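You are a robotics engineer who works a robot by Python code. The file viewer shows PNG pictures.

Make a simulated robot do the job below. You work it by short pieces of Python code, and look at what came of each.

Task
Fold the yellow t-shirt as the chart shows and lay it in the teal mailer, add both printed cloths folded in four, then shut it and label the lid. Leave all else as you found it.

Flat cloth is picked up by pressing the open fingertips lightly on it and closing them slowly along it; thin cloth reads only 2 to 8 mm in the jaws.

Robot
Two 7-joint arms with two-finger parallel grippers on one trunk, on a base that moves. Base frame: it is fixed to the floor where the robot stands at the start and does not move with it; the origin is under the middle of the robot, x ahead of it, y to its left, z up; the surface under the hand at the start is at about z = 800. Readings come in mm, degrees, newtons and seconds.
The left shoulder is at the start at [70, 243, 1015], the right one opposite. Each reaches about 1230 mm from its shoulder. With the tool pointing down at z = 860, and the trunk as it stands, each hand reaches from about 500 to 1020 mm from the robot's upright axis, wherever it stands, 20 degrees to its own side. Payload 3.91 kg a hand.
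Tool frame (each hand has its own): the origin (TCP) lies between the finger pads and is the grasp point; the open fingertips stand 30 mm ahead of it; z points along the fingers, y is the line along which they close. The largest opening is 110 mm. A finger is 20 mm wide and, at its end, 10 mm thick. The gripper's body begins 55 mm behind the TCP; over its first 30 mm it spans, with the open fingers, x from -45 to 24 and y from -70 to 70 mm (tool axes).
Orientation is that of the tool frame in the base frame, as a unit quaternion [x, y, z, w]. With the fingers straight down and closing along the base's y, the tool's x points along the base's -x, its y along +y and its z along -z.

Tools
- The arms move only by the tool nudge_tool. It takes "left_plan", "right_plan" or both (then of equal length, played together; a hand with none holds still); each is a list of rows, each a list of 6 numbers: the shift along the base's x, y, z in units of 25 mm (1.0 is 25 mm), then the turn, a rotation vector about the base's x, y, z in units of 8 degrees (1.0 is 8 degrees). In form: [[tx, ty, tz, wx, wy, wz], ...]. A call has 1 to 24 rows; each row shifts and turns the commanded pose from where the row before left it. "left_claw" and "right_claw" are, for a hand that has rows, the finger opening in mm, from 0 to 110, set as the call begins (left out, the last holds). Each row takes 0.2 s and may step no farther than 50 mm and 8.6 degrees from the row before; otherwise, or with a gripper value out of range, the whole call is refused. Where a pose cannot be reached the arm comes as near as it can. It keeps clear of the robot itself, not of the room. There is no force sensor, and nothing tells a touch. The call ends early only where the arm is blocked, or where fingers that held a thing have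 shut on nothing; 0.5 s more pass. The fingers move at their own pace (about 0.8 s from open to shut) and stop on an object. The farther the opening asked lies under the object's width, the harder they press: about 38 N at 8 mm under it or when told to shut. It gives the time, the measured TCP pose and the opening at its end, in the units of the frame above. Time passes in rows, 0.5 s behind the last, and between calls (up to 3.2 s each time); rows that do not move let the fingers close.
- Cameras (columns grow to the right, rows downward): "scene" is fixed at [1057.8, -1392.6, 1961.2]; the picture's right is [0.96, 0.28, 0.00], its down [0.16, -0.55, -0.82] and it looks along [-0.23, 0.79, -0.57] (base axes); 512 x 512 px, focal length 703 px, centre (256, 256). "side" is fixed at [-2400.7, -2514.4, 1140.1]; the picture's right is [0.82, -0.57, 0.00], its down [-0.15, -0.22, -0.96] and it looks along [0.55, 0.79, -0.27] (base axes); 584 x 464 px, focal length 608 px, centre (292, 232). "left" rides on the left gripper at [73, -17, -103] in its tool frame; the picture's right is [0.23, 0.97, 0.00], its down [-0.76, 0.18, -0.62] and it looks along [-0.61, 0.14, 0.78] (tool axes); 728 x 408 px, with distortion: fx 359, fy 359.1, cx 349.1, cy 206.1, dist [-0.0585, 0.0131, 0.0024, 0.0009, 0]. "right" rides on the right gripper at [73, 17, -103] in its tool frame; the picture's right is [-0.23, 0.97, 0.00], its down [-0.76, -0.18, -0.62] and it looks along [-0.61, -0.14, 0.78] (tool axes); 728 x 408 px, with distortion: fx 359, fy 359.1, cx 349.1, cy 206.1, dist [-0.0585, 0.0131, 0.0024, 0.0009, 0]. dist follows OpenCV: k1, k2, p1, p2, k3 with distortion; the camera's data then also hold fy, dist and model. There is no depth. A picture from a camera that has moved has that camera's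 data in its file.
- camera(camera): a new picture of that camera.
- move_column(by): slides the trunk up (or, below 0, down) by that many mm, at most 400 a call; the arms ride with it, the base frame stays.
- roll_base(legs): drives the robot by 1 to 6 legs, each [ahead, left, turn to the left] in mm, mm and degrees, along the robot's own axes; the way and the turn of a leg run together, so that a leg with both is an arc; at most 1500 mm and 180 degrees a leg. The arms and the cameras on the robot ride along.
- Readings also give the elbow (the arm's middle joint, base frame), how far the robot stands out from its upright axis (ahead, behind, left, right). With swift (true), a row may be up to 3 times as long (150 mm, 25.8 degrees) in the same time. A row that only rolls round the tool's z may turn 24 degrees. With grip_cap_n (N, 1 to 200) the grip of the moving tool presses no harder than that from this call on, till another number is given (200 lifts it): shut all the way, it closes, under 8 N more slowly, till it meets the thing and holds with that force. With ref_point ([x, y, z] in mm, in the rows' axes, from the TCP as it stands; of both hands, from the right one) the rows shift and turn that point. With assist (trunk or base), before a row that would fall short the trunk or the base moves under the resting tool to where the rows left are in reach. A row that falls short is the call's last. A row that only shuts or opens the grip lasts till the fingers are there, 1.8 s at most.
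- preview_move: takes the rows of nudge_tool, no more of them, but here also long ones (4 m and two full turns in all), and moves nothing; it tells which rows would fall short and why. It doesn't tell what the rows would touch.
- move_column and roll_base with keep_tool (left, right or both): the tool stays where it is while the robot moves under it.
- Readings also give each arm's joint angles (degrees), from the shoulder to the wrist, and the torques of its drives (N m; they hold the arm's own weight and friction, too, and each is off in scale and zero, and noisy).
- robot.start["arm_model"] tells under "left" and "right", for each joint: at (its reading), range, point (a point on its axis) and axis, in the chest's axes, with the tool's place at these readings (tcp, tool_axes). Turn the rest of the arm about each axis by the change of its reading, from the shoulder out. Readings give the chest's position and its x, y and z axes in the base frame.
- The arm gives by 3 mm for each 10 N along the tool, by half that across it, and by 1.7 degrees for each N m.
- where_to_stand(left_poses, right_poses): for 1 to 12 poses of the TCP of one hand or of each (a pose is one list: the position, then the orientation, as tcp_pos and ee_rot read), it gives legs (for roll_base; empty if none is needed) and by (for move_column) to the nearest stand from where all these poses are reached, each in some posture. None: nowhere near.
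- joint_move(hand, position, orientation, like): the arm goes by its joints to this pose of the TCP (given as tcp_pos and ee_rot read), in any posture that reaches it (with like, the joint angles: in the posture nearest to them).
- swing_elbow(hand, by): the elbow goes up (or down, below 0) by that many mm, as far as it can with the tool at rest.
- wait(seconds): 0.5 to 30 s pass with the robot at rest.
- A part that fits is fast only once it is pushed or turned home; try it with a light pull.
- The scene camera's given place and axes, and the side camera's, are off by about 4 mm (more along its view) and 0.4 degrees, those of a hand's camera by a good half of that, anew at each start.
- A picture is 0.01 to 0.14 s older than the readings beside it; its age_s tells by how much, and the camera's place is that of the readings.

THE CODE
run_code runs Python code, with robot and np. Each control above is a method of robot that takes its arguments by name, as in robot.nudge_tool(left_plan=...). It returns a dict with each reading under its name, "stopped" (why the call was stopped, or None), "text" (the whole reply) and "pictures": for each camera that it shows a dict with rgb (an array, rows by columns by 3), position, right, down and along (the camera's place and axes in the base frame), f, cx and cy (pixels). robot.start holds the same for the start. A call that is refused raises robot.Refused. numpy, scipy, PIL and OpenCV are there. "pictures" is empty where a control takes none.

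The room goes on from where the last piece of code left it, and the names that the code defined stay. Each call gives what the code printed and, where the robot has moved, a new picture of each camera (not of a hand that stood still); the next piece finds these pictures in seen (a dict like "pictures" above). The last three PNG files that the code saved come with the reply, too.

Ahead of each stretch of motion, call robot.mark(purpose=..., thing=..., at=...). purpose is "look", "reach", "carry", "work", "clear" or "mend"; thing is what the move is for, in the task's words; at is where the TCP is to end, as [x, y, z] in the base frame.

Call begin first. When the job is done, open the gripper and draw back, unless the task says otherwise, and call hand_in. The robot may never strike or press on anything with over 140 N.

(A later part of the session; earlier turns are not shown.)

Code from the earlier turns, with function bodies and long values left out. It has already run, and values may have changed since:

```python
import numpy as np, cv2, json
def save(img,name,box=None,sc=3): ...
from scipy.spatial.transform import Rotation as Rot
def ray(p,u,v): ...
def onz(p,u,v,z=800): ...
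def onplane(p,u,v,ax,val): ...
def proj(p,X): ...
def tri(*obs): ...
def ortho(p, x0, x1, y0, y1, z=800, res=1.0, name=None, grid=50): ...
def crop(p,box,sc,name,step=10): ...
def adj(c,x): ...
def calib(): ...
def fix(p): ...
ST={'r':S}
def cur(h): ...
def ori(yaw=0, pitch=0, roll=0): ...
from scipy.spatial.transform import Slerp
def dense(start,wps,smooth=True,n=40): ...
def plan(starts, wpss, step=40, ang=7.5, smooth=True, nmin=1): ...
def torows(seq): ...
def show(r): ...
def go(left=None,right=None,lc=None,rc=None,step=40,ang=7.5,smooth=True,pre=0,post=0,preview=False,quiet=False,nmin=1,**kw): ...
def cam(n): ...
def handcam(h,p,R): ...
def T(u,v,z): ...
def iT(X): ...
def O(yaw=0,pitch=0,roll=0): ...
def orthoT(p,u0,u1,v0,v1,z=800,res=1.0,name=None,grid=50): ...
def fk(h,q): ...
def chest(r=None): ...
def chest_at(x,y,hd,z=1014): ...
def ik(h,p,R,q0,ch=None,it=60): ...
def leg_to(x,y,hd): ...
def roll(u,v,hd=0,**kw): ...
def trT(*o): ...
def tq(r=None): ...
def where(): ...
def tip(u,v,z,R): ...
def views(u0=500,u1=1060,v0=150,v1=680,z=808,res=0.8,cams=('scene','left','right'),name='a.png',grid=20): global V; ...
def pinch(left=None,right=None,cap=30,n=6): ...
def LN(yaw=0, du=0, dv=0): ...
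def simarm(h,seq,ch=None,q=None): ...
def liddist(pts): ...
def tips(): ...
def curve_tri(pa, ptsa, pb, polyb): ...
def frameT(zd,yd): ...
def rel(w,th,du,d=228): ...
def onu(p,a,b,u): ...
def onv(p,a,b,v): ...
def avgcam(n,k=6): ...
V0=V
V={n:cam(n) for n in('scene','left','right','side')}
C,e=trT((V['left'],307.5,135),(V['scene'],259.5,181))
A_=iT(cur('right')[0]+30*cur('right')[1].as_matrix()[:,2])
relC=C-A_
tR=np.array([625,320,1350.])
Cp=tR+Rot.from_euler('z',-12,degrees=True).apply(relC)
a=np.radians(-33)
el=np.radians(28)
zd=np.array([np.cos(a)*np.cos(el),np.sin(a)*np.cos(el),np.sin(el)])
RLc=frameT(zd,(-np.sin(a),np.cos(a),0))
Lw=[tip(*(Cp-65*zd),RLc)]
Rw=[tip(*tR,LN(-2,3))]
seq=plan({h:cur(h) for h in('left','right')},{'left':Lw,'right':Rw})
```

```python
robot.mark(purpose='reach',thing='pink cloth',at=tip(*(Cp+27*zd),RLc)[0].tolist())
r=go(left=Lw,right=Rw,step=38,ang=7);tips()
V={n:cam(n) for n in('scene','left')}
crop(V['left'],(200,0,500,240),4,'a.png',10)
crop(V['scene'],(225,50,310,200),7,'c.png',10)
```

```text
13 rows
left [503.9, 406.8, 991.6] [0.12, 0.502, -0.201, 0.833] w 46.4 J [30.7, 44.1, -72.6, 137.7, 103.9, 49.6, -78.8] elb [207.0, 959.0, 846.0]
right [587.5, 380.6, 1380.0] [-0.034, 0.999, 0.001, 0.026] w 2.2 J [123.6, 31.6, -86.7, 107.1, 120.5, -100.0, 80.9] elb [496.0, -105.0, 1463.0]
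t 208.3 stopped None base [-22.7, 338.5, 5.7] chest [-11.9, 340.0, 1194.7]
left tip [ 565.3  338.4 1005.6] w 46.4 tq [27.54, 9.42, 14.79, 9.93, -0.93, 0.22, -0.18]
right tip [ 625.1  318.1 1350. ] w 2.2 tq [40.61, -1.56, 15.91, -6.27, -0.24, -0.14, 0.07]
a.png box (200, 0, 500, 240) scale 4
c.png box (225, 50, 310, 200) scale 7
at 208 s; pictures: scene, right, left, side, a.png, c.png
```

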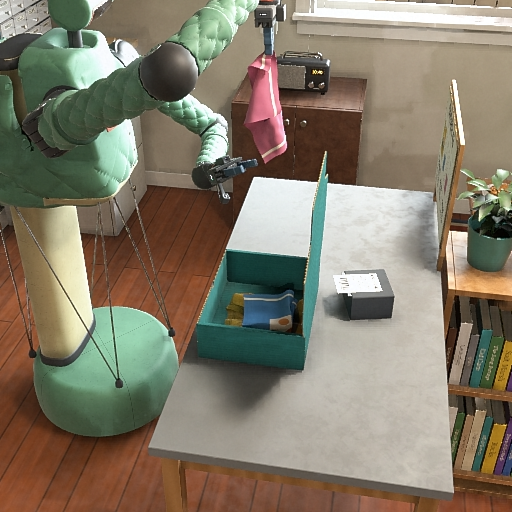

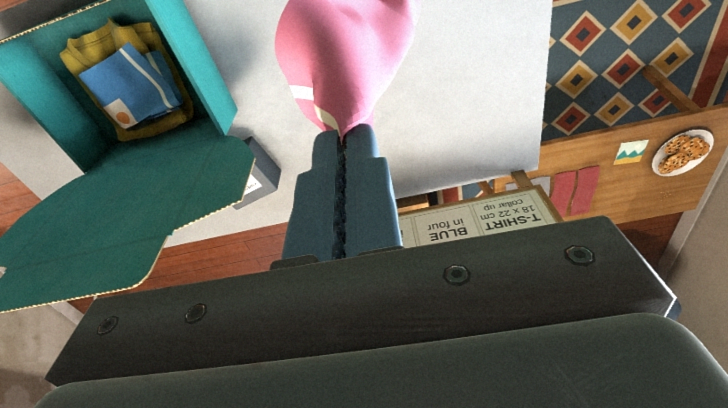

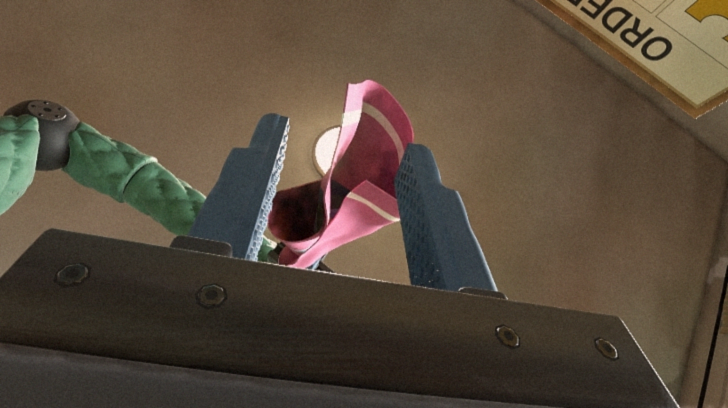

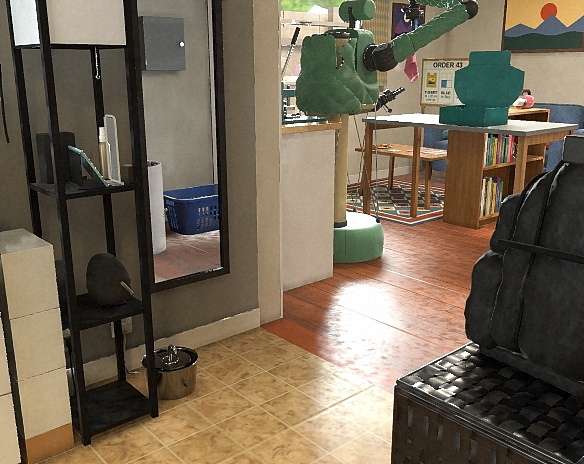

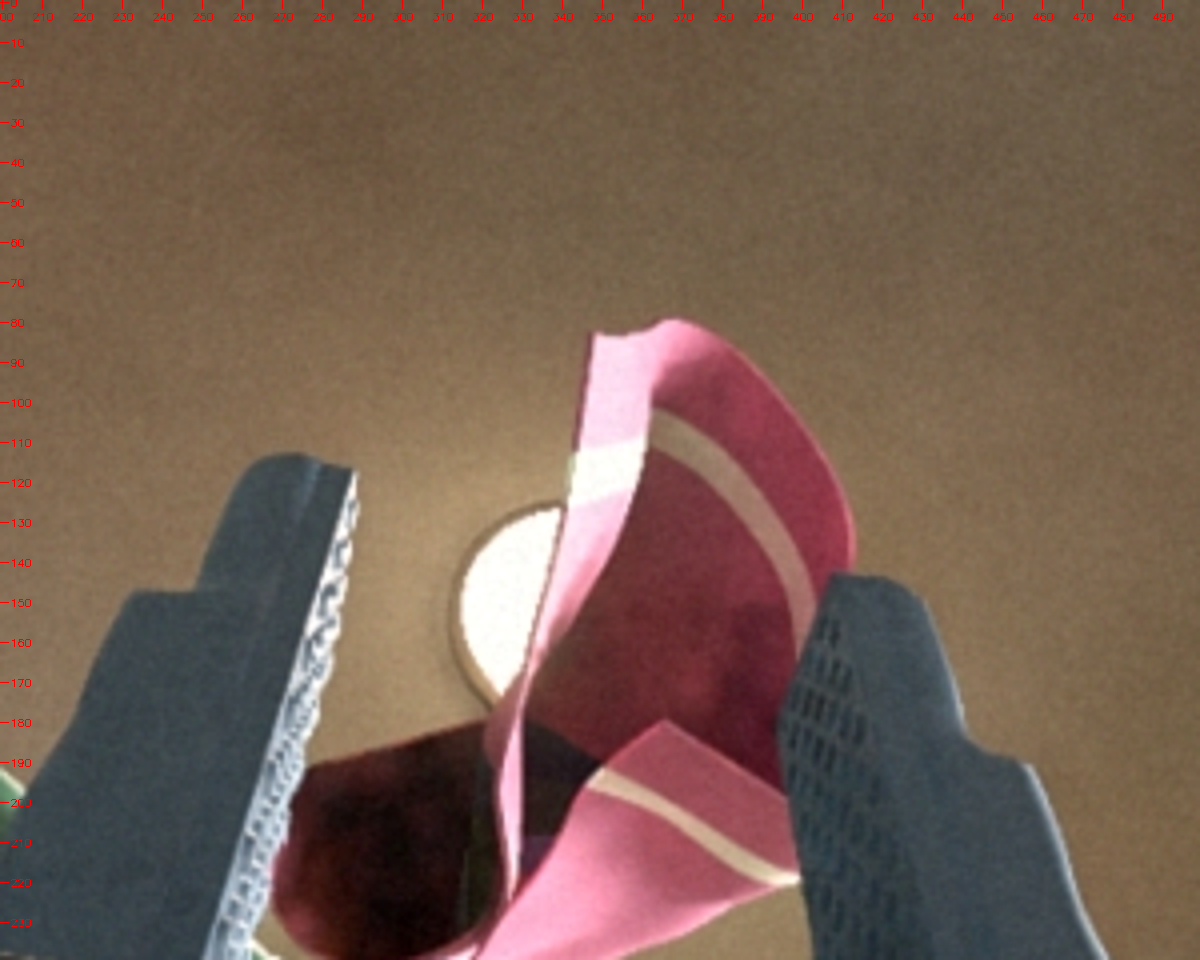

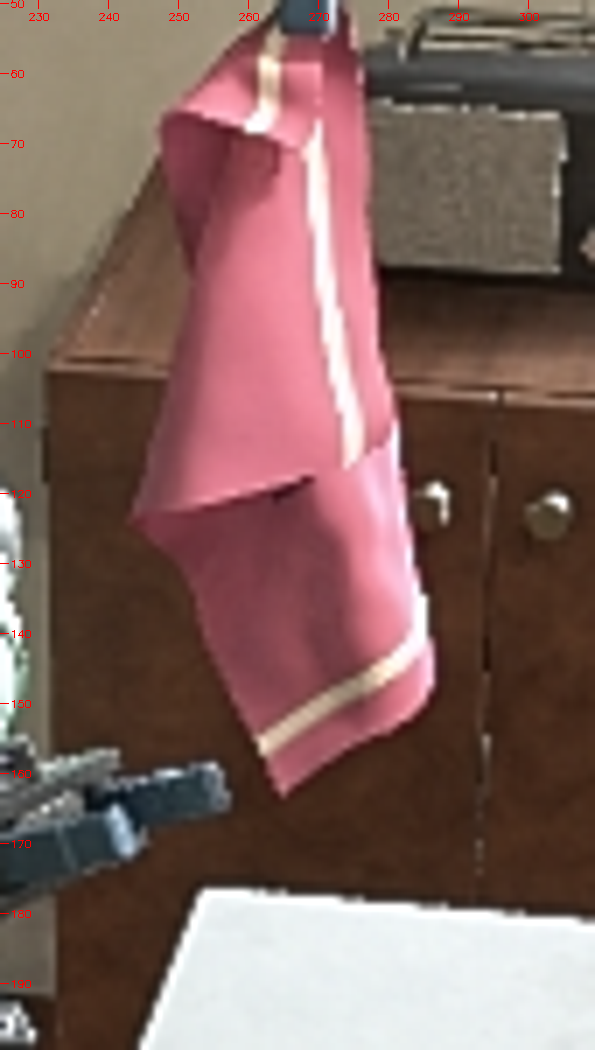

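```python
C,e=trT((V['left'],348,82.5),(V['scene'],264.8,163.5));print(C,e)
curve_tri(V['left'],[(355,83),(366,79.5)],V['scene'],[(264.8,163.5),(273,156.5),(284,151)])
xd=iT(RLc.as_matrix()[:,0])
tgt=C+25*zd-13*xd;print(tgt)
r=go(left=[tip(*(tgt-45*zd),RLc),tip(*tgt,RLc)],step=[22,16],quiet=True);tips()
p=cam('left');crop(p,(200,40,500,260),4,'a.png',10)
```

```text
[ 616.2  303.3 1031.5] [1.6, 1.6]
(355, 83) [ 639.4  296.5 1056.6] [0.6, 0.6]
(366, 79.5) [ 658.9  294.7 1070. ] [0.0, 0.0]
[ 629.6  294.6 1054.7]
left tip [ 629.7  294.1 1054.5] w 46.4 tq [34.97, 5.89, 17.87, 7.95, -0.77, 0.09, -0.25]
right tip [ 625.2  317.6 1349.8] w 2.2 tq [41.06, -1.69, 16.29, -6.57, -0.21, -0.11, 0.14]
a.png box (200, 40, 500, 260) scale 4
at 210 s; pictures: scene, left, side, a.png
```

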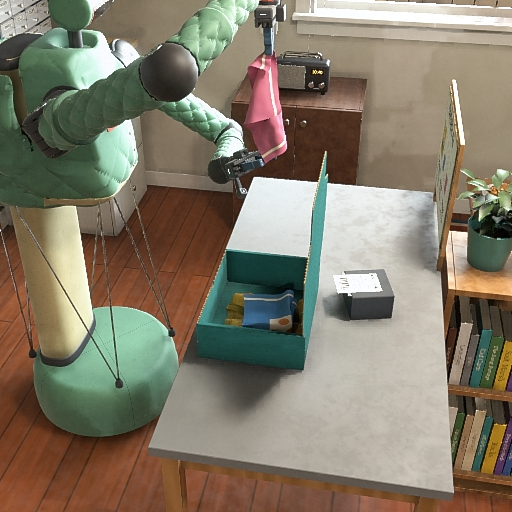

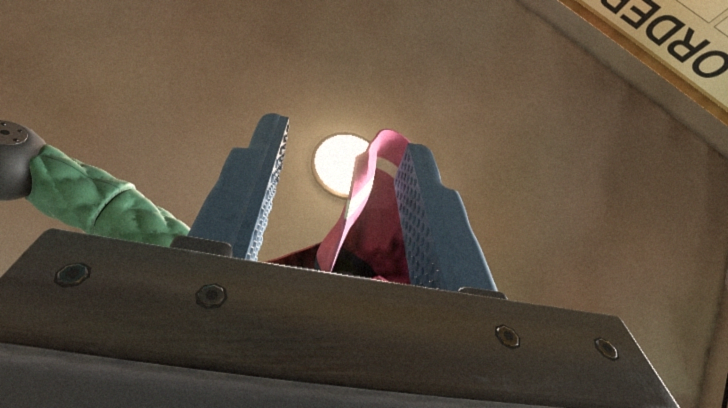

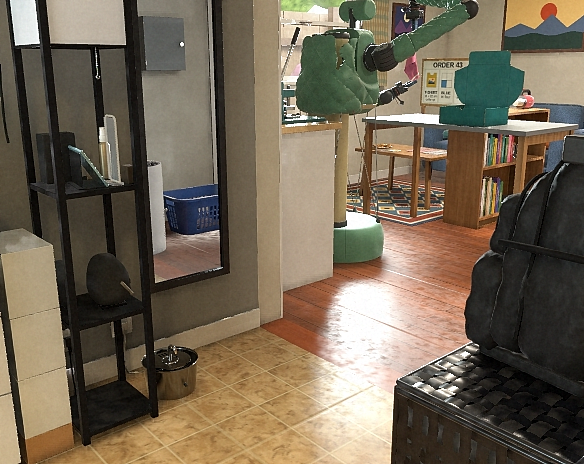

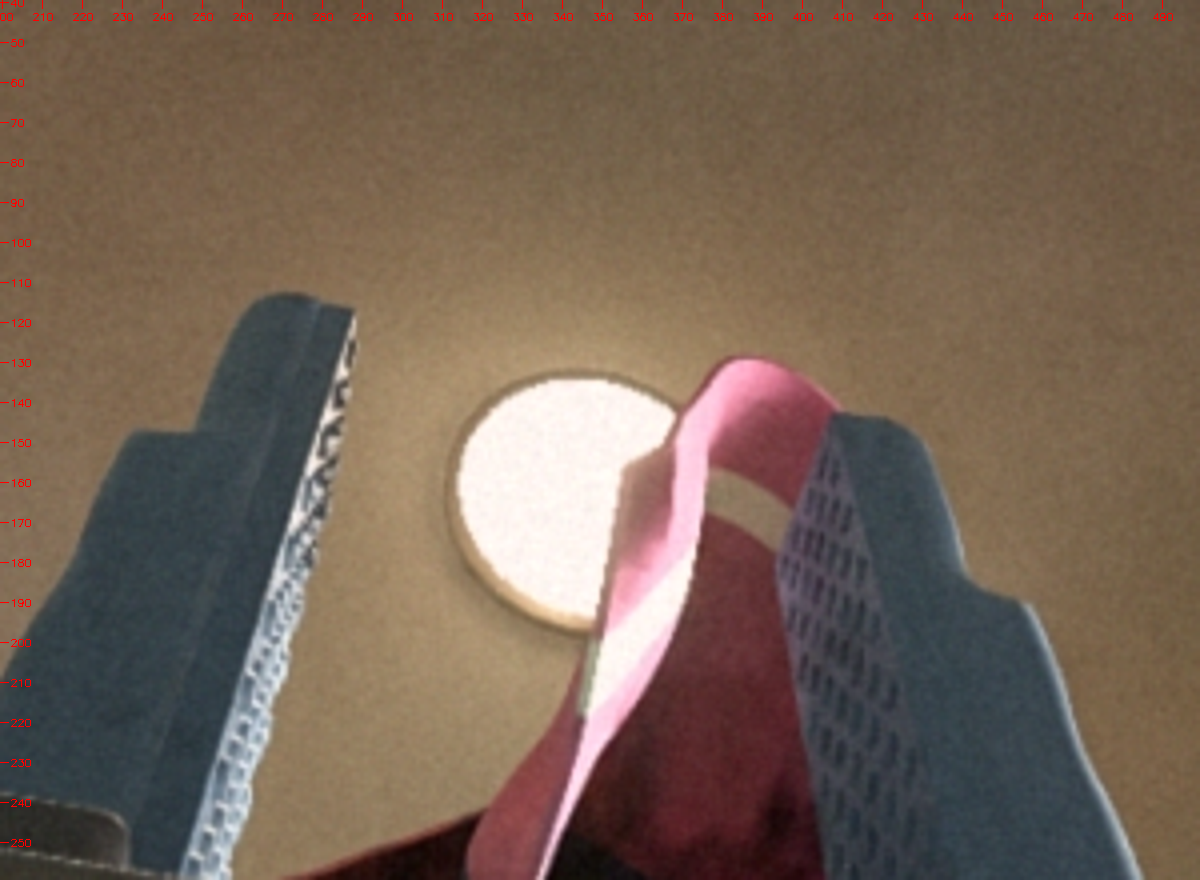

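```python
robot.mark(purpose='work',thing='pink cloth',at=T(610,460,1300).tolist())
pinch(left=1,n=5)
RLf=LN(-90,0,-25);sl=Slerp([0,1],Rot.concatenate([cur('left')[1],RLf]))
Lw=[tip(625,385,1150,sl(0.5)),tip(610,450,1270,RLf)]
Rw=[tip(612,190,1250,LN(45,0,20)),tip(605,215,1125,LN(90,0,50))]
rr=go(left=Lw,right=Rw,preview=True)
if ST['r']['left_grip_width']>0.8 and 'every row is in reach' in rr['text']:
    r=go(left=Lw,right=Rw,step=38,grip_cap_n=200);tips()
    r=go(right=[tip(605,205,1118,LN(90,0,52)),tip(600,190,1090,LN(90,0,60))],rc=46,step=[5,15],quiet=True);tips()
    V={n:cam(n) for n in('scene','left','right','side')}
    crop(V['right'],(200,20,500,300),4,'a.png',10)
    crop(V['left'],(220,0,480,200),5,'b.png',10)
    crop(V['scene'],(230,50,320,210),7,'c.png',10)
```

```text
pinch None 1.8 2.2
15 rows; left hand would fall short: row 10, 11 (row 10: joint 3, 5 at its end (1 is at the shoulder); short by 18.0 mm and 6.0 degrees; another posture of the arm reaches the last pose; with assist the robot looks for a place from which the rows are in reach)
at 212 s; pictures: scene, left, side
```

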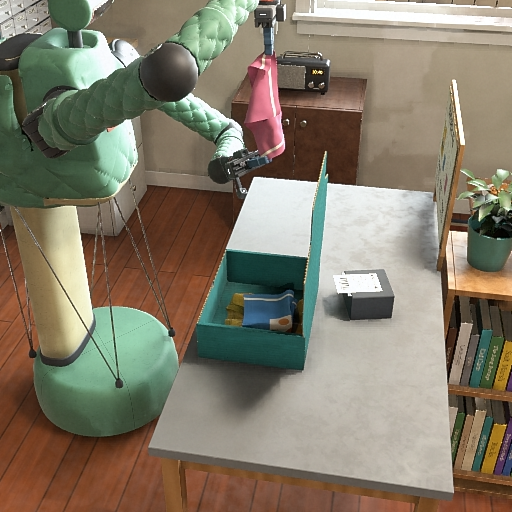

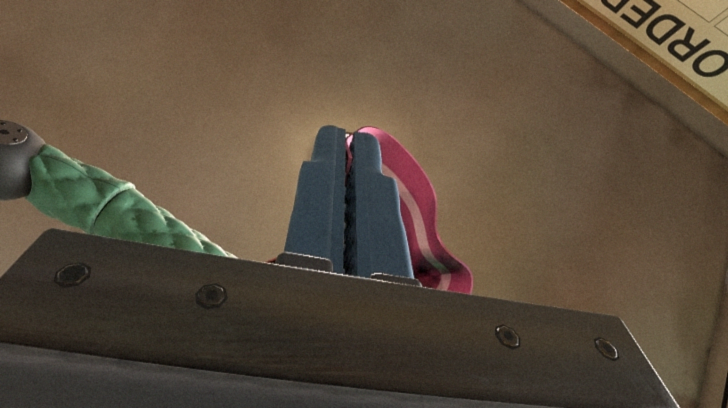

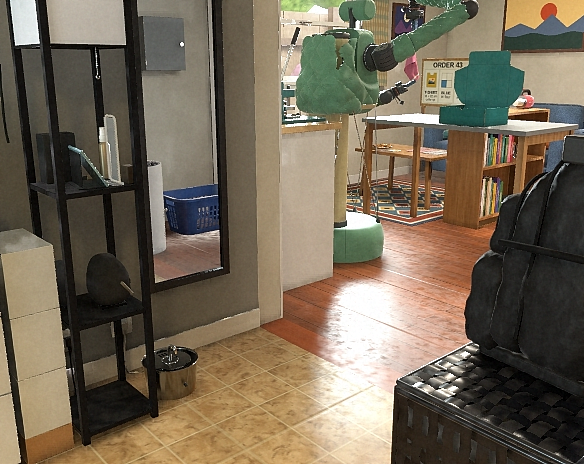

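```python
def fkw(h,q):
    c,M=chest();t,A,pts,_=fk(h,q);return M@t+c,Rot.from_matrix(M@A),pts@M.T+c
def jointpath(h,goal,like,n):
    q0=np.array(ST['r'][h+'_joint angles']);q1,e,_=ik(h,*goal,like,it=200)
    p0,R0=cur(h);f0=fkw(h,q0);dp=p0-f0[0];dR=R0*f0[1].inv();W=[]
    for s in np.linspace(0,1,n+1)[1:]:
        p,R,pts=fkw(h,q0+(q1-q0)*s);W.append((p+dp*(1-s),Rot.from_rotvec(dR.as_rotvec()*(1-s))*R))
    return W,q1,e
goal=tip(610,450,1270,RLf)
W,q1,e=jointpath('left',goal,[95,55,-80,120,115,-85,-30],8);print(ST['r']['left_joint angles'],q1,e)
tp=lambda w: iT(w[0]+30*w[1].as_matrix()[:,2])
for w in W: print(tp(w),iT(w[1].as_matrix()[:,2]).round(2).tolist())
go(left=W,preview=True);
```

```text
[38.1, 37.3, -69.7, 133.5, 115.7, 48.0, -85.3] [104.6  51.1 -74.4 118.8 119.3 -84.6 -16.5] 0.001227023281137651
[ 629.6  257.5 1095.6] [0.54, -0.7, 0.47]
[ 623.3  234.1 1123.1] [0.32, -0.87, 0.36]
[ 616.7  227.5 1140.5] [0.14, -0.97, 0.18]
[ 613.3  239.3 1153.2] [0.01, -1.0, -0.06]
[ 613.8  269.5 1167.6] [-0.07, -0.95, -0.32]
[ 616.3  316.7 1189.4] [-0.08, -0.82, -0.56]
[ 616.8  378.1 1222.9] [-0.05, -0.64, -0.76]
[ 610.1  450.  1270.1] [-0.0, -0.42, -0.91]
18 rows; every row is in reach
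at 212 s; pictures: scene, side
```

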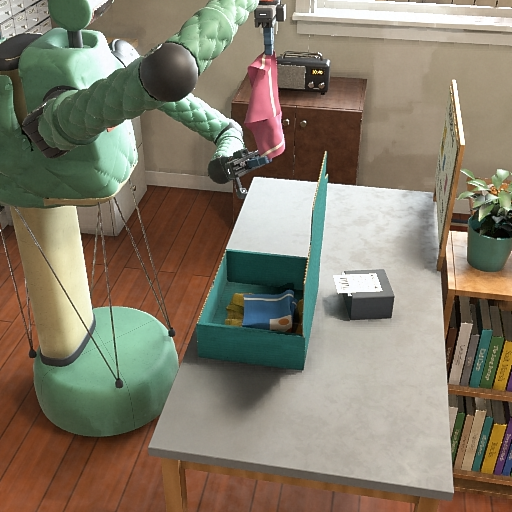

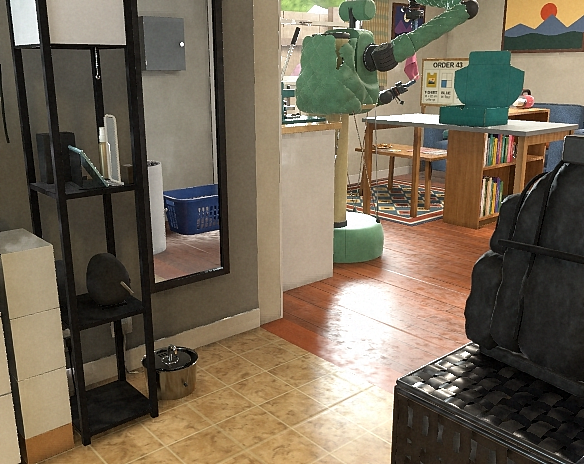

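```python
Rp=[(625,225,1340),(620,130,1325),(615,65,1300),(612,42,1265),(610,55,1230),(608,95,1190),(606,160,1155),(605,225,1125)]
sl=Slerp([0,1],Rot.concatenate([cur('right')[1],LN(90,0,50)]))
Rw=[tip(*p,sl((i+1)/8)) for i,p in enumerate(Rp)]
print([round(np.linalg.norm(tp(a)-tp(b))) for a,b in zip(W,Rw)])
rr=go(left=W,right=Rw,step=42,preview=True)
if 'every row is in reach' in rr['text']:
    r=go(left=W,right=Rw,step=42,grip_cap_n=200);tips()
    if not r['stopped']:
        r=go(right=[tip(605,218,1120,LN(90,0,52)),tip(600,205,1085,LN(90,0,60))],rc=46,step=[4,15],quiet=True);tips()
    V={n:cam(n) for n in('scene','left','right','side')}
    crop(V['right'],(200,20,500,300),4,'a.png',10)
    crop(V['left'],(220,0,480,200),5,'b.png',10)
    crop(V['scene'],(230,50,320,210),7,'c.png',10)
```

```text
[247, 227, 228, 227, 223, 222, 229, 268]
18 rows; every row is in reach
18 rows
left [558.9, 523.0, 1297.0] [0.655, 0.724, -0.145, 0.161] w 1.8 J [121.0, 52.7, -93.1, 119.9, 125.9, -75.7, -21.8] elb [287.0, 1024.0, 1378.0]
right [580.1, 264.2, 1144.6] [0.674, -0.606, -0.315, -0.283] w 2.2 J [89.3, 64.1, -79.4, 128.8, 119.7, -53.0, -31.8] elb [390.0, -336.0, 1199.0]
t 217.1 stopped None base [-22.7, 338.6, 5.7] chest [-11.5, 338.7, 1194.8]
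left tip [ 609.7  450.1 1269.8] w 1.8 tq [40.92, -8.42, 23.13, -7.75, 0.13, 0.47, -0.2]
right tip [ 604.1  226.2 1125.3] w 2.2 tq [32.89, 2.2, 16.91, 0.42, 0.04, 0.37, -0.03]
left tip [ 609.9  449.3 1270. ] w 1.8 tq [40.46, -8.69, 21.57, -7.13, 0.04, 0.35, -0.26]
right tip [ 599.4  204.  1085. ] w 46.0 tq [29.34, 7.8, 16.94, 2.42, 0.29, 0.36, 0.06]
a.png box (200, 20, 500, 300) scale 4
b.png box (220, 0, 480, 200) scale 5
c.png box (230, 50, 320, 210) scale 7
at 219 s; pictures: scene, right, left, side, a.png, b.png, c.png
```

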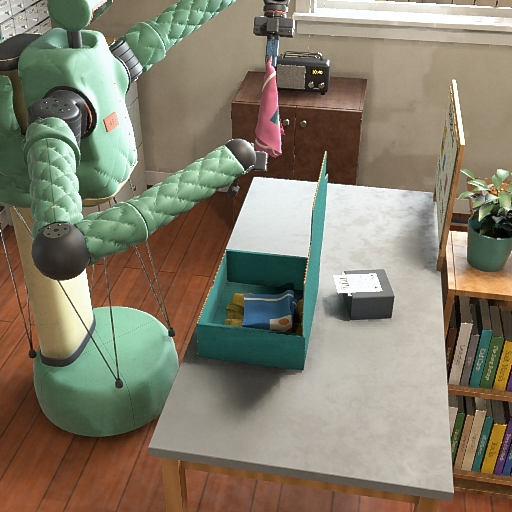

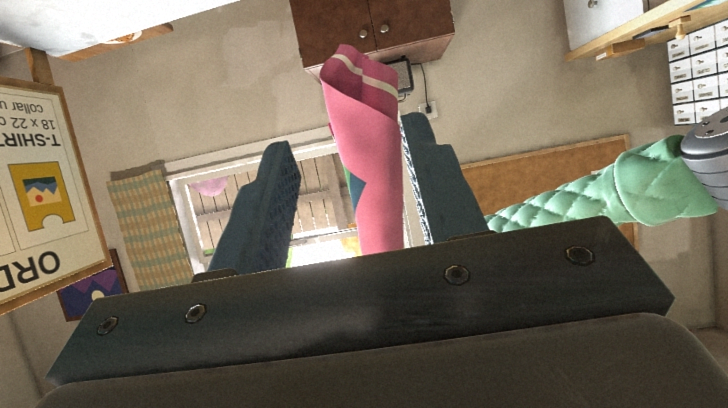

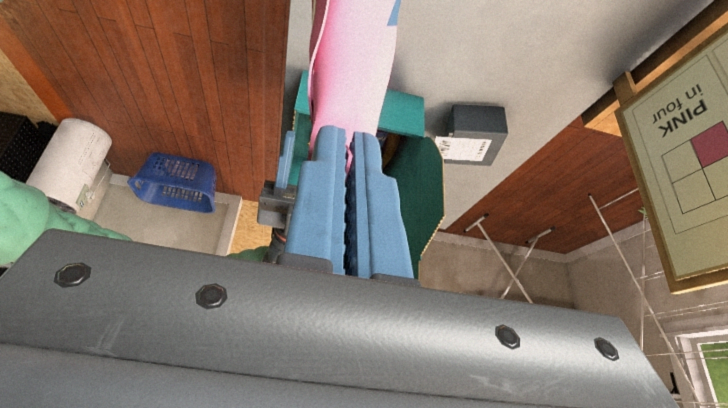

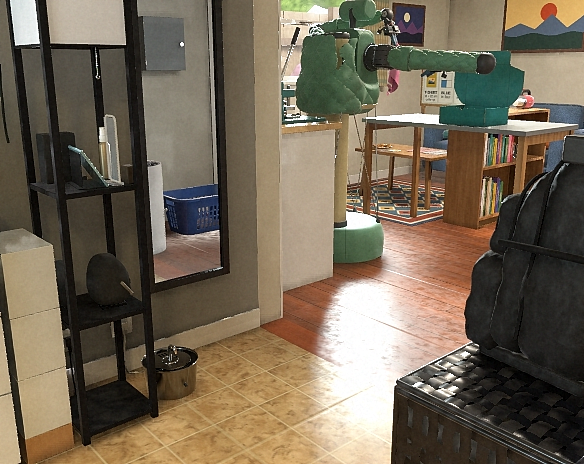

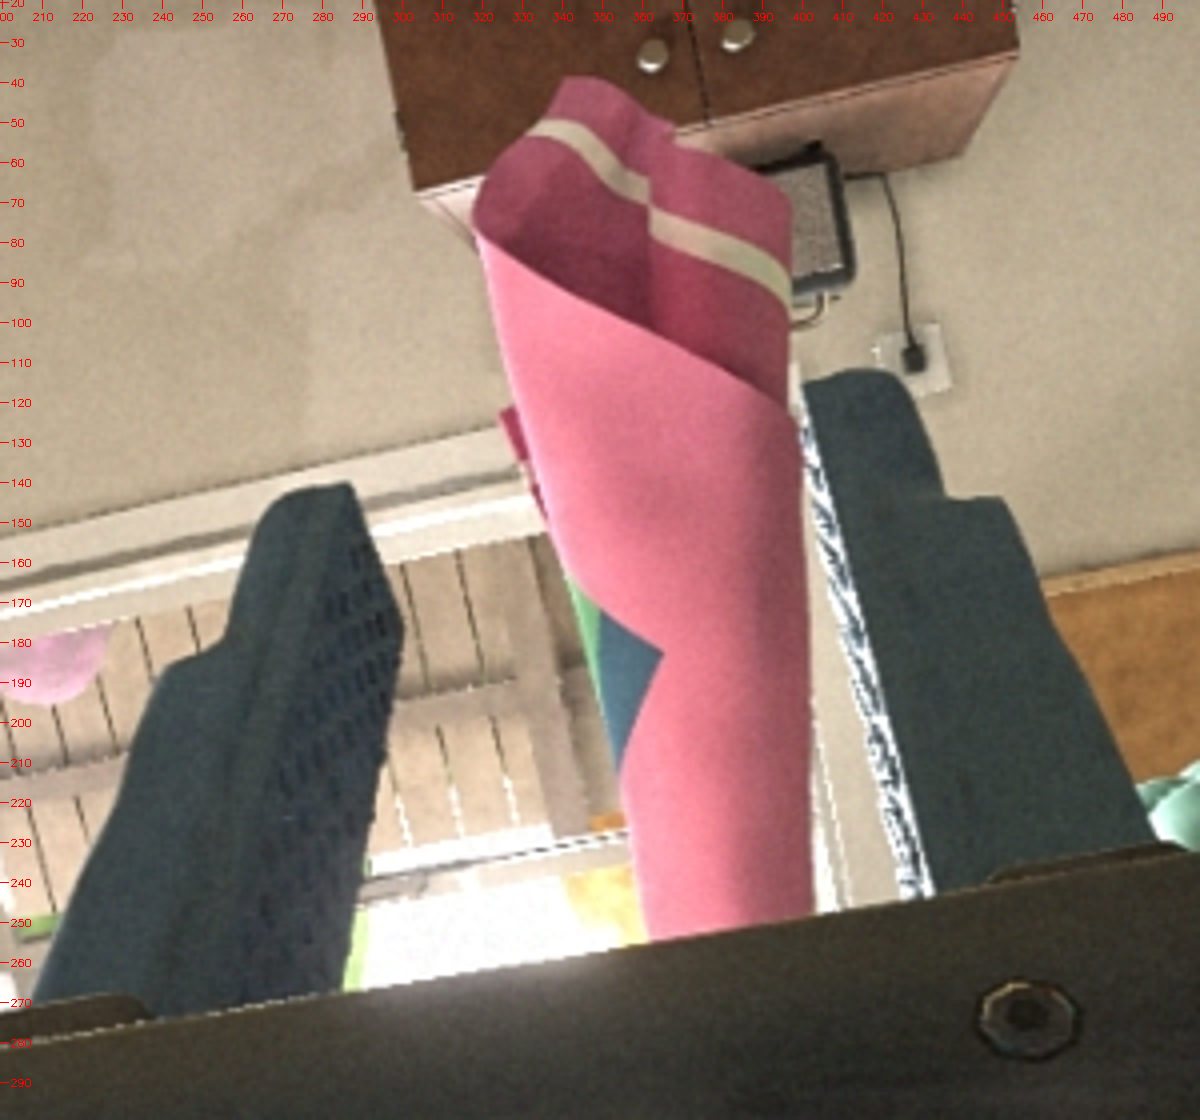

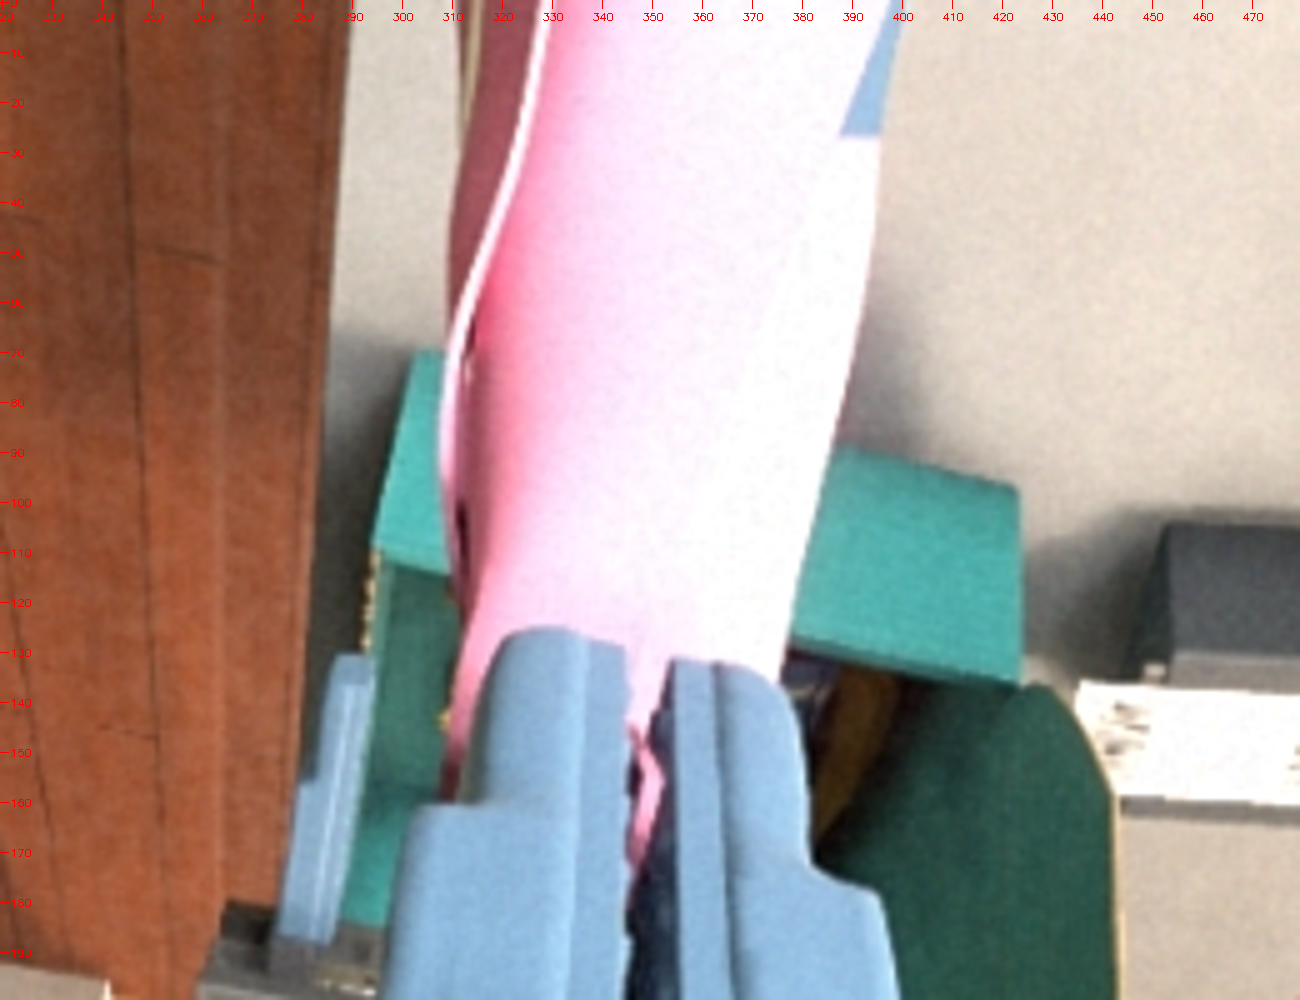

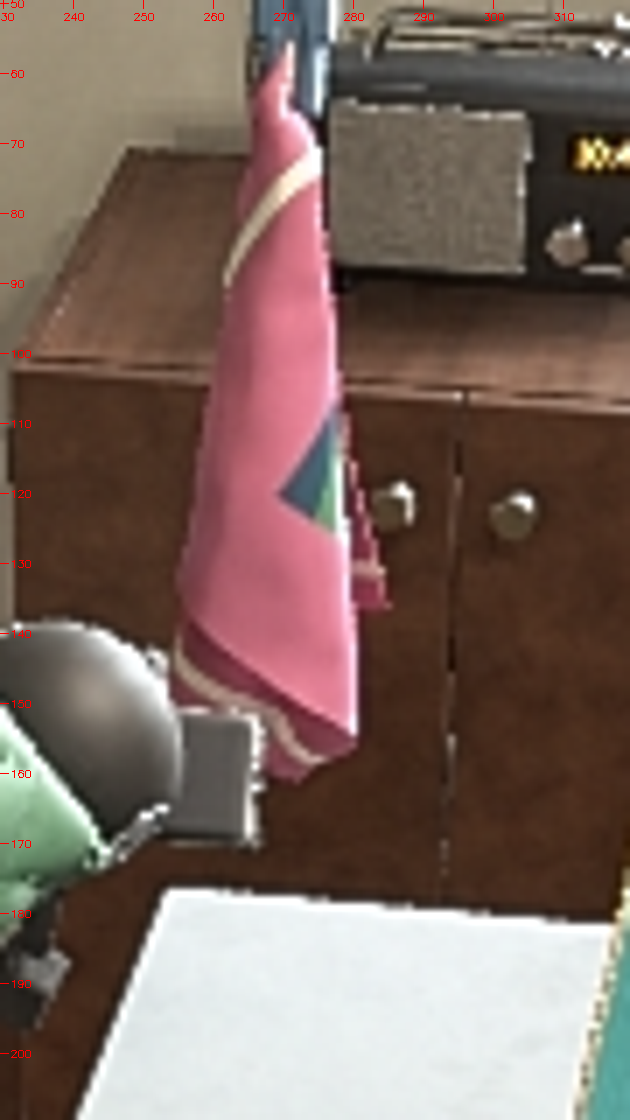

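```python
V={n:cam(n) for n in('scene','left','right')};V['scene']=avgcam('scene');V['side']=avgcam('side')
crop(V['right'],(300,30,420,200),7,'a.png',10)
crop(V['scene'],(250,50,300,170),10,'c.png',10)
crop(V['side'],(375,35,415,100),16,'b.png',10)
print(trT((V['right'],324.5,122),(V['scene'],285,136.3)))
print('bottom',trT((V['right'],343,39),(V['scene'],271,161)))
```

```text
a.png box (300, 30, 420, 200) scale 7
c.png box (250, 50, 300, 170) scale 10
b.png box (375, 35, 415, 100) scale 16
(array([ 651.5,  470.3, 1041.8]), [0.2, 0.2])
bottom (array([611.2, 459.3, 959.7]), [0.1, 0.1])
at 222 s; pictures: a.png, c.png, b.png
```

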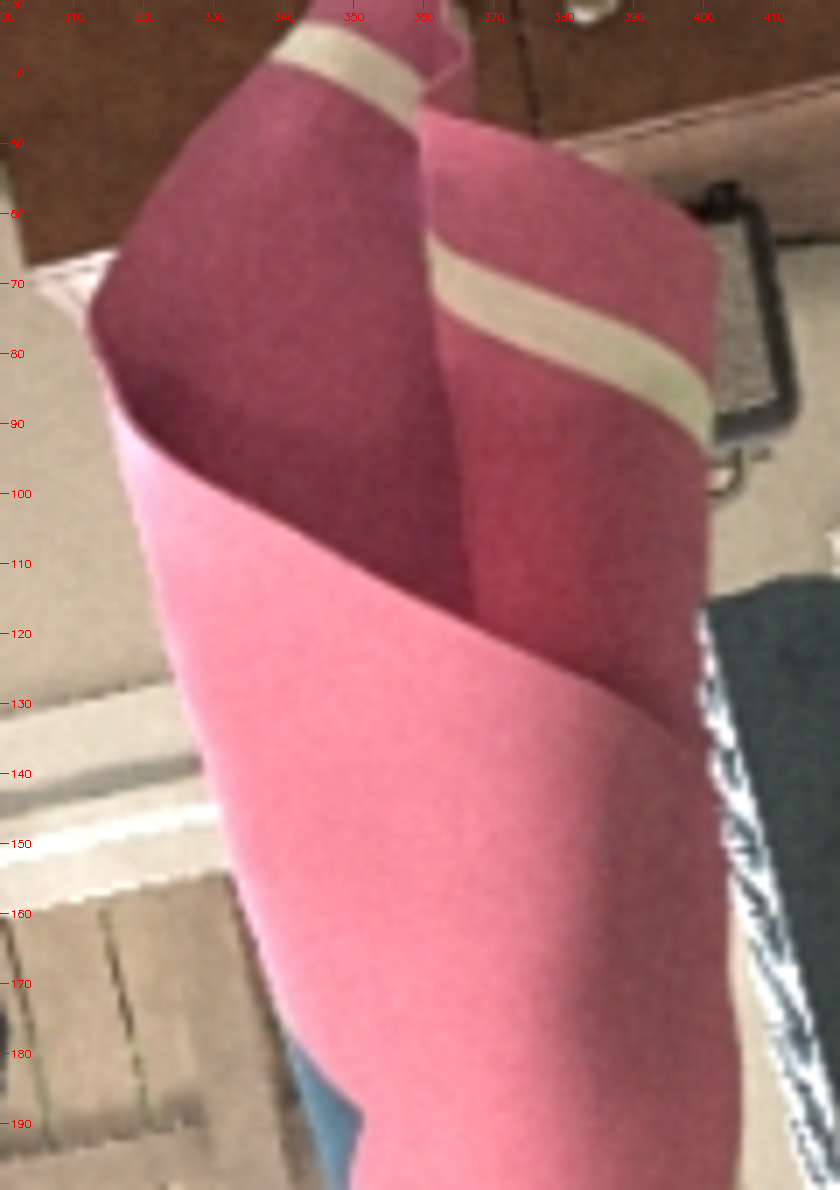

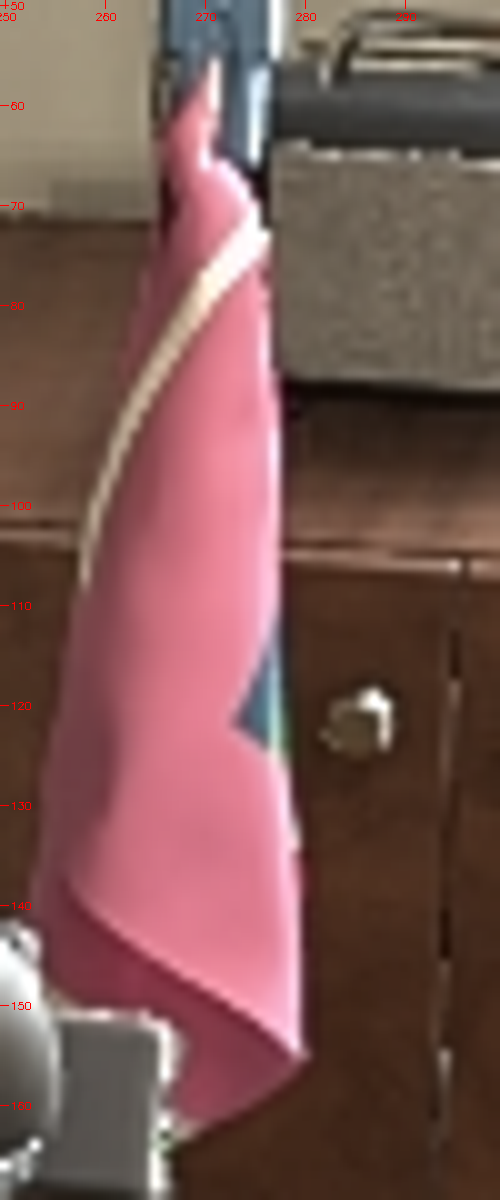

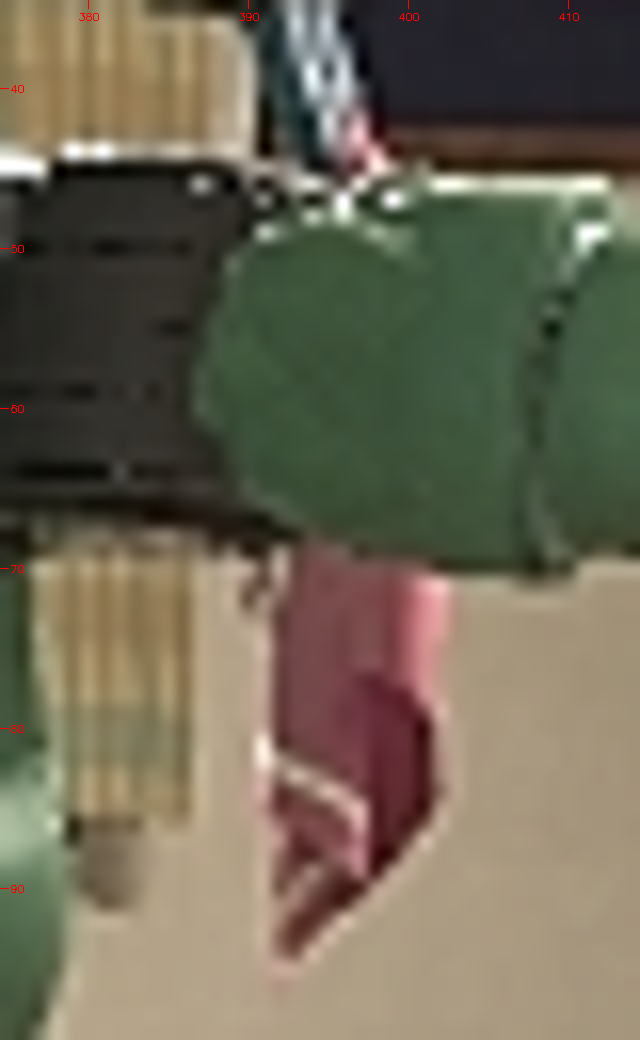

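```python
RRc=frameT((0.55,0.82,-0.2),(-0.82,0.55,0));print(np.round(iT(RRc.as_matrix().T),2).tolist())
Lw=[tip(660,455,1272,LN(-148,0,-18)),tip(700,460,1275,LN(-205,0,-10))]
Rw=[tip(620,245,1075,Slerp([0,1],Rot.concatenate([cur('right')[1],RRc]))(0.5)),tip(645,300,1062,RRc)]
rr=go(left=Lw,right=Rw,ang=8,preview=True)
robot.mark(purpose='reach',thing='pink cloth',at=T(710,400,1050).tolist())
if 'every row is in reach' in rr['text']:
    r=go(left=Lw,right=Rw,ang=8);tips()
```

```text
[[-0.11, -0.16, -0.98], [-0.83, 0.56, 0.0], [0.55, 0.81, -0.2]]
15 rows; every row is in reach
15 rows
left [647.9, 535.4, 1305.0] [0.983, -0.165, 0.023, 0.082] w 1.8 J [110.0, 43.3, -81.4, 106.9, 114.4, -97.2, -136.6] elb [377.0, 970.0, 1344.0]
right [596.7, 339.0, 1068.2] [-0.397, 0.664, 0.326, 0.544] w 46.0 J [58.5, 58.7, -67.3, 138.5, 30.5, -27.8, 45.5] elb [390.0, -310.0, 1045.0]
t 228.1 stopped None base [-22.7, 338.6, 5.7] chest [-10.6, 338.6, 1194.2]
left tip [ 699.5  460.9 1275.4] w 1.8 tq [49.49, -4.36, 24.33, -5.54, -0.05, 0.24, -0.35]
right tip [ 644.9  300.2 1062.3] w 46.0 tq [30.83, 14.74, 15.42, 5.78, -0.61, 0.59, 0.02]
at 228 s; pictures: scene, right, left, side
```

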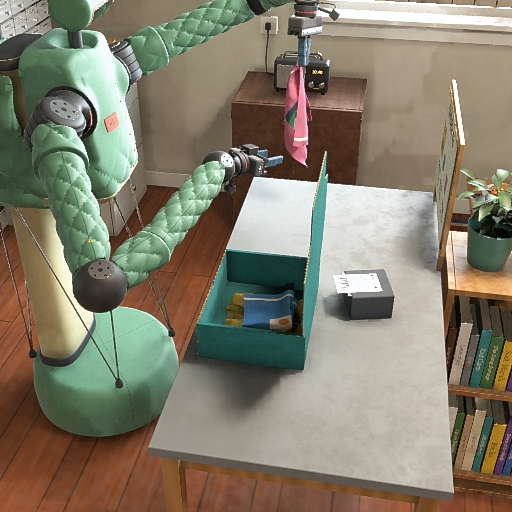

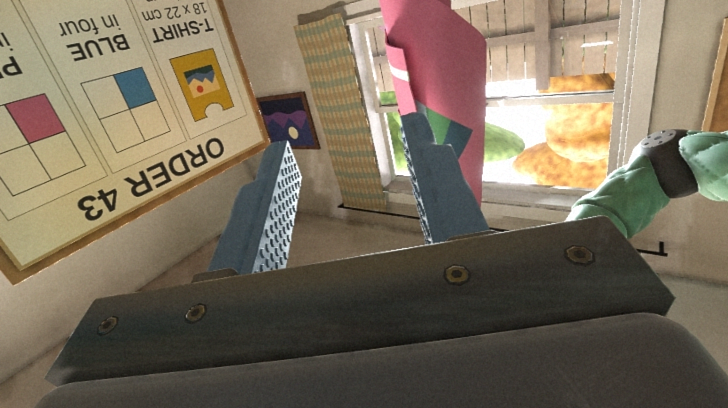

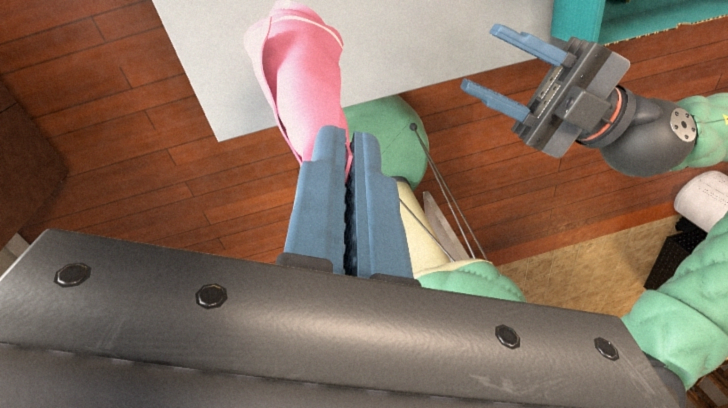

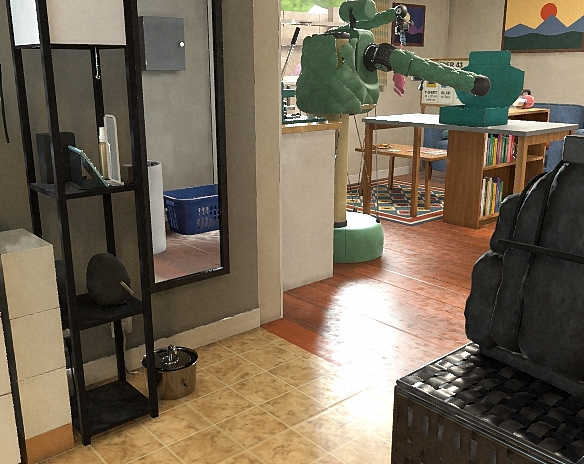

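```python
V={n:cam(n) for n in('scene','left','right')}
crop(V['right'],(220,0,500,260),4,'a.png',10)
crop(V['left'],(220,0,480,200),5,'b.png',10)
crop(V['scene'],(265,50,335,190),8,'c.png',10)
```

```text
a.png box (220, 0, 500, 260) scale 4
b.png box (220, 0, 480, 200) scale 5
c.png box (265, 50, 335, 190) scale 8
at 230 s; pictures: a.png, b.png, c.png
```

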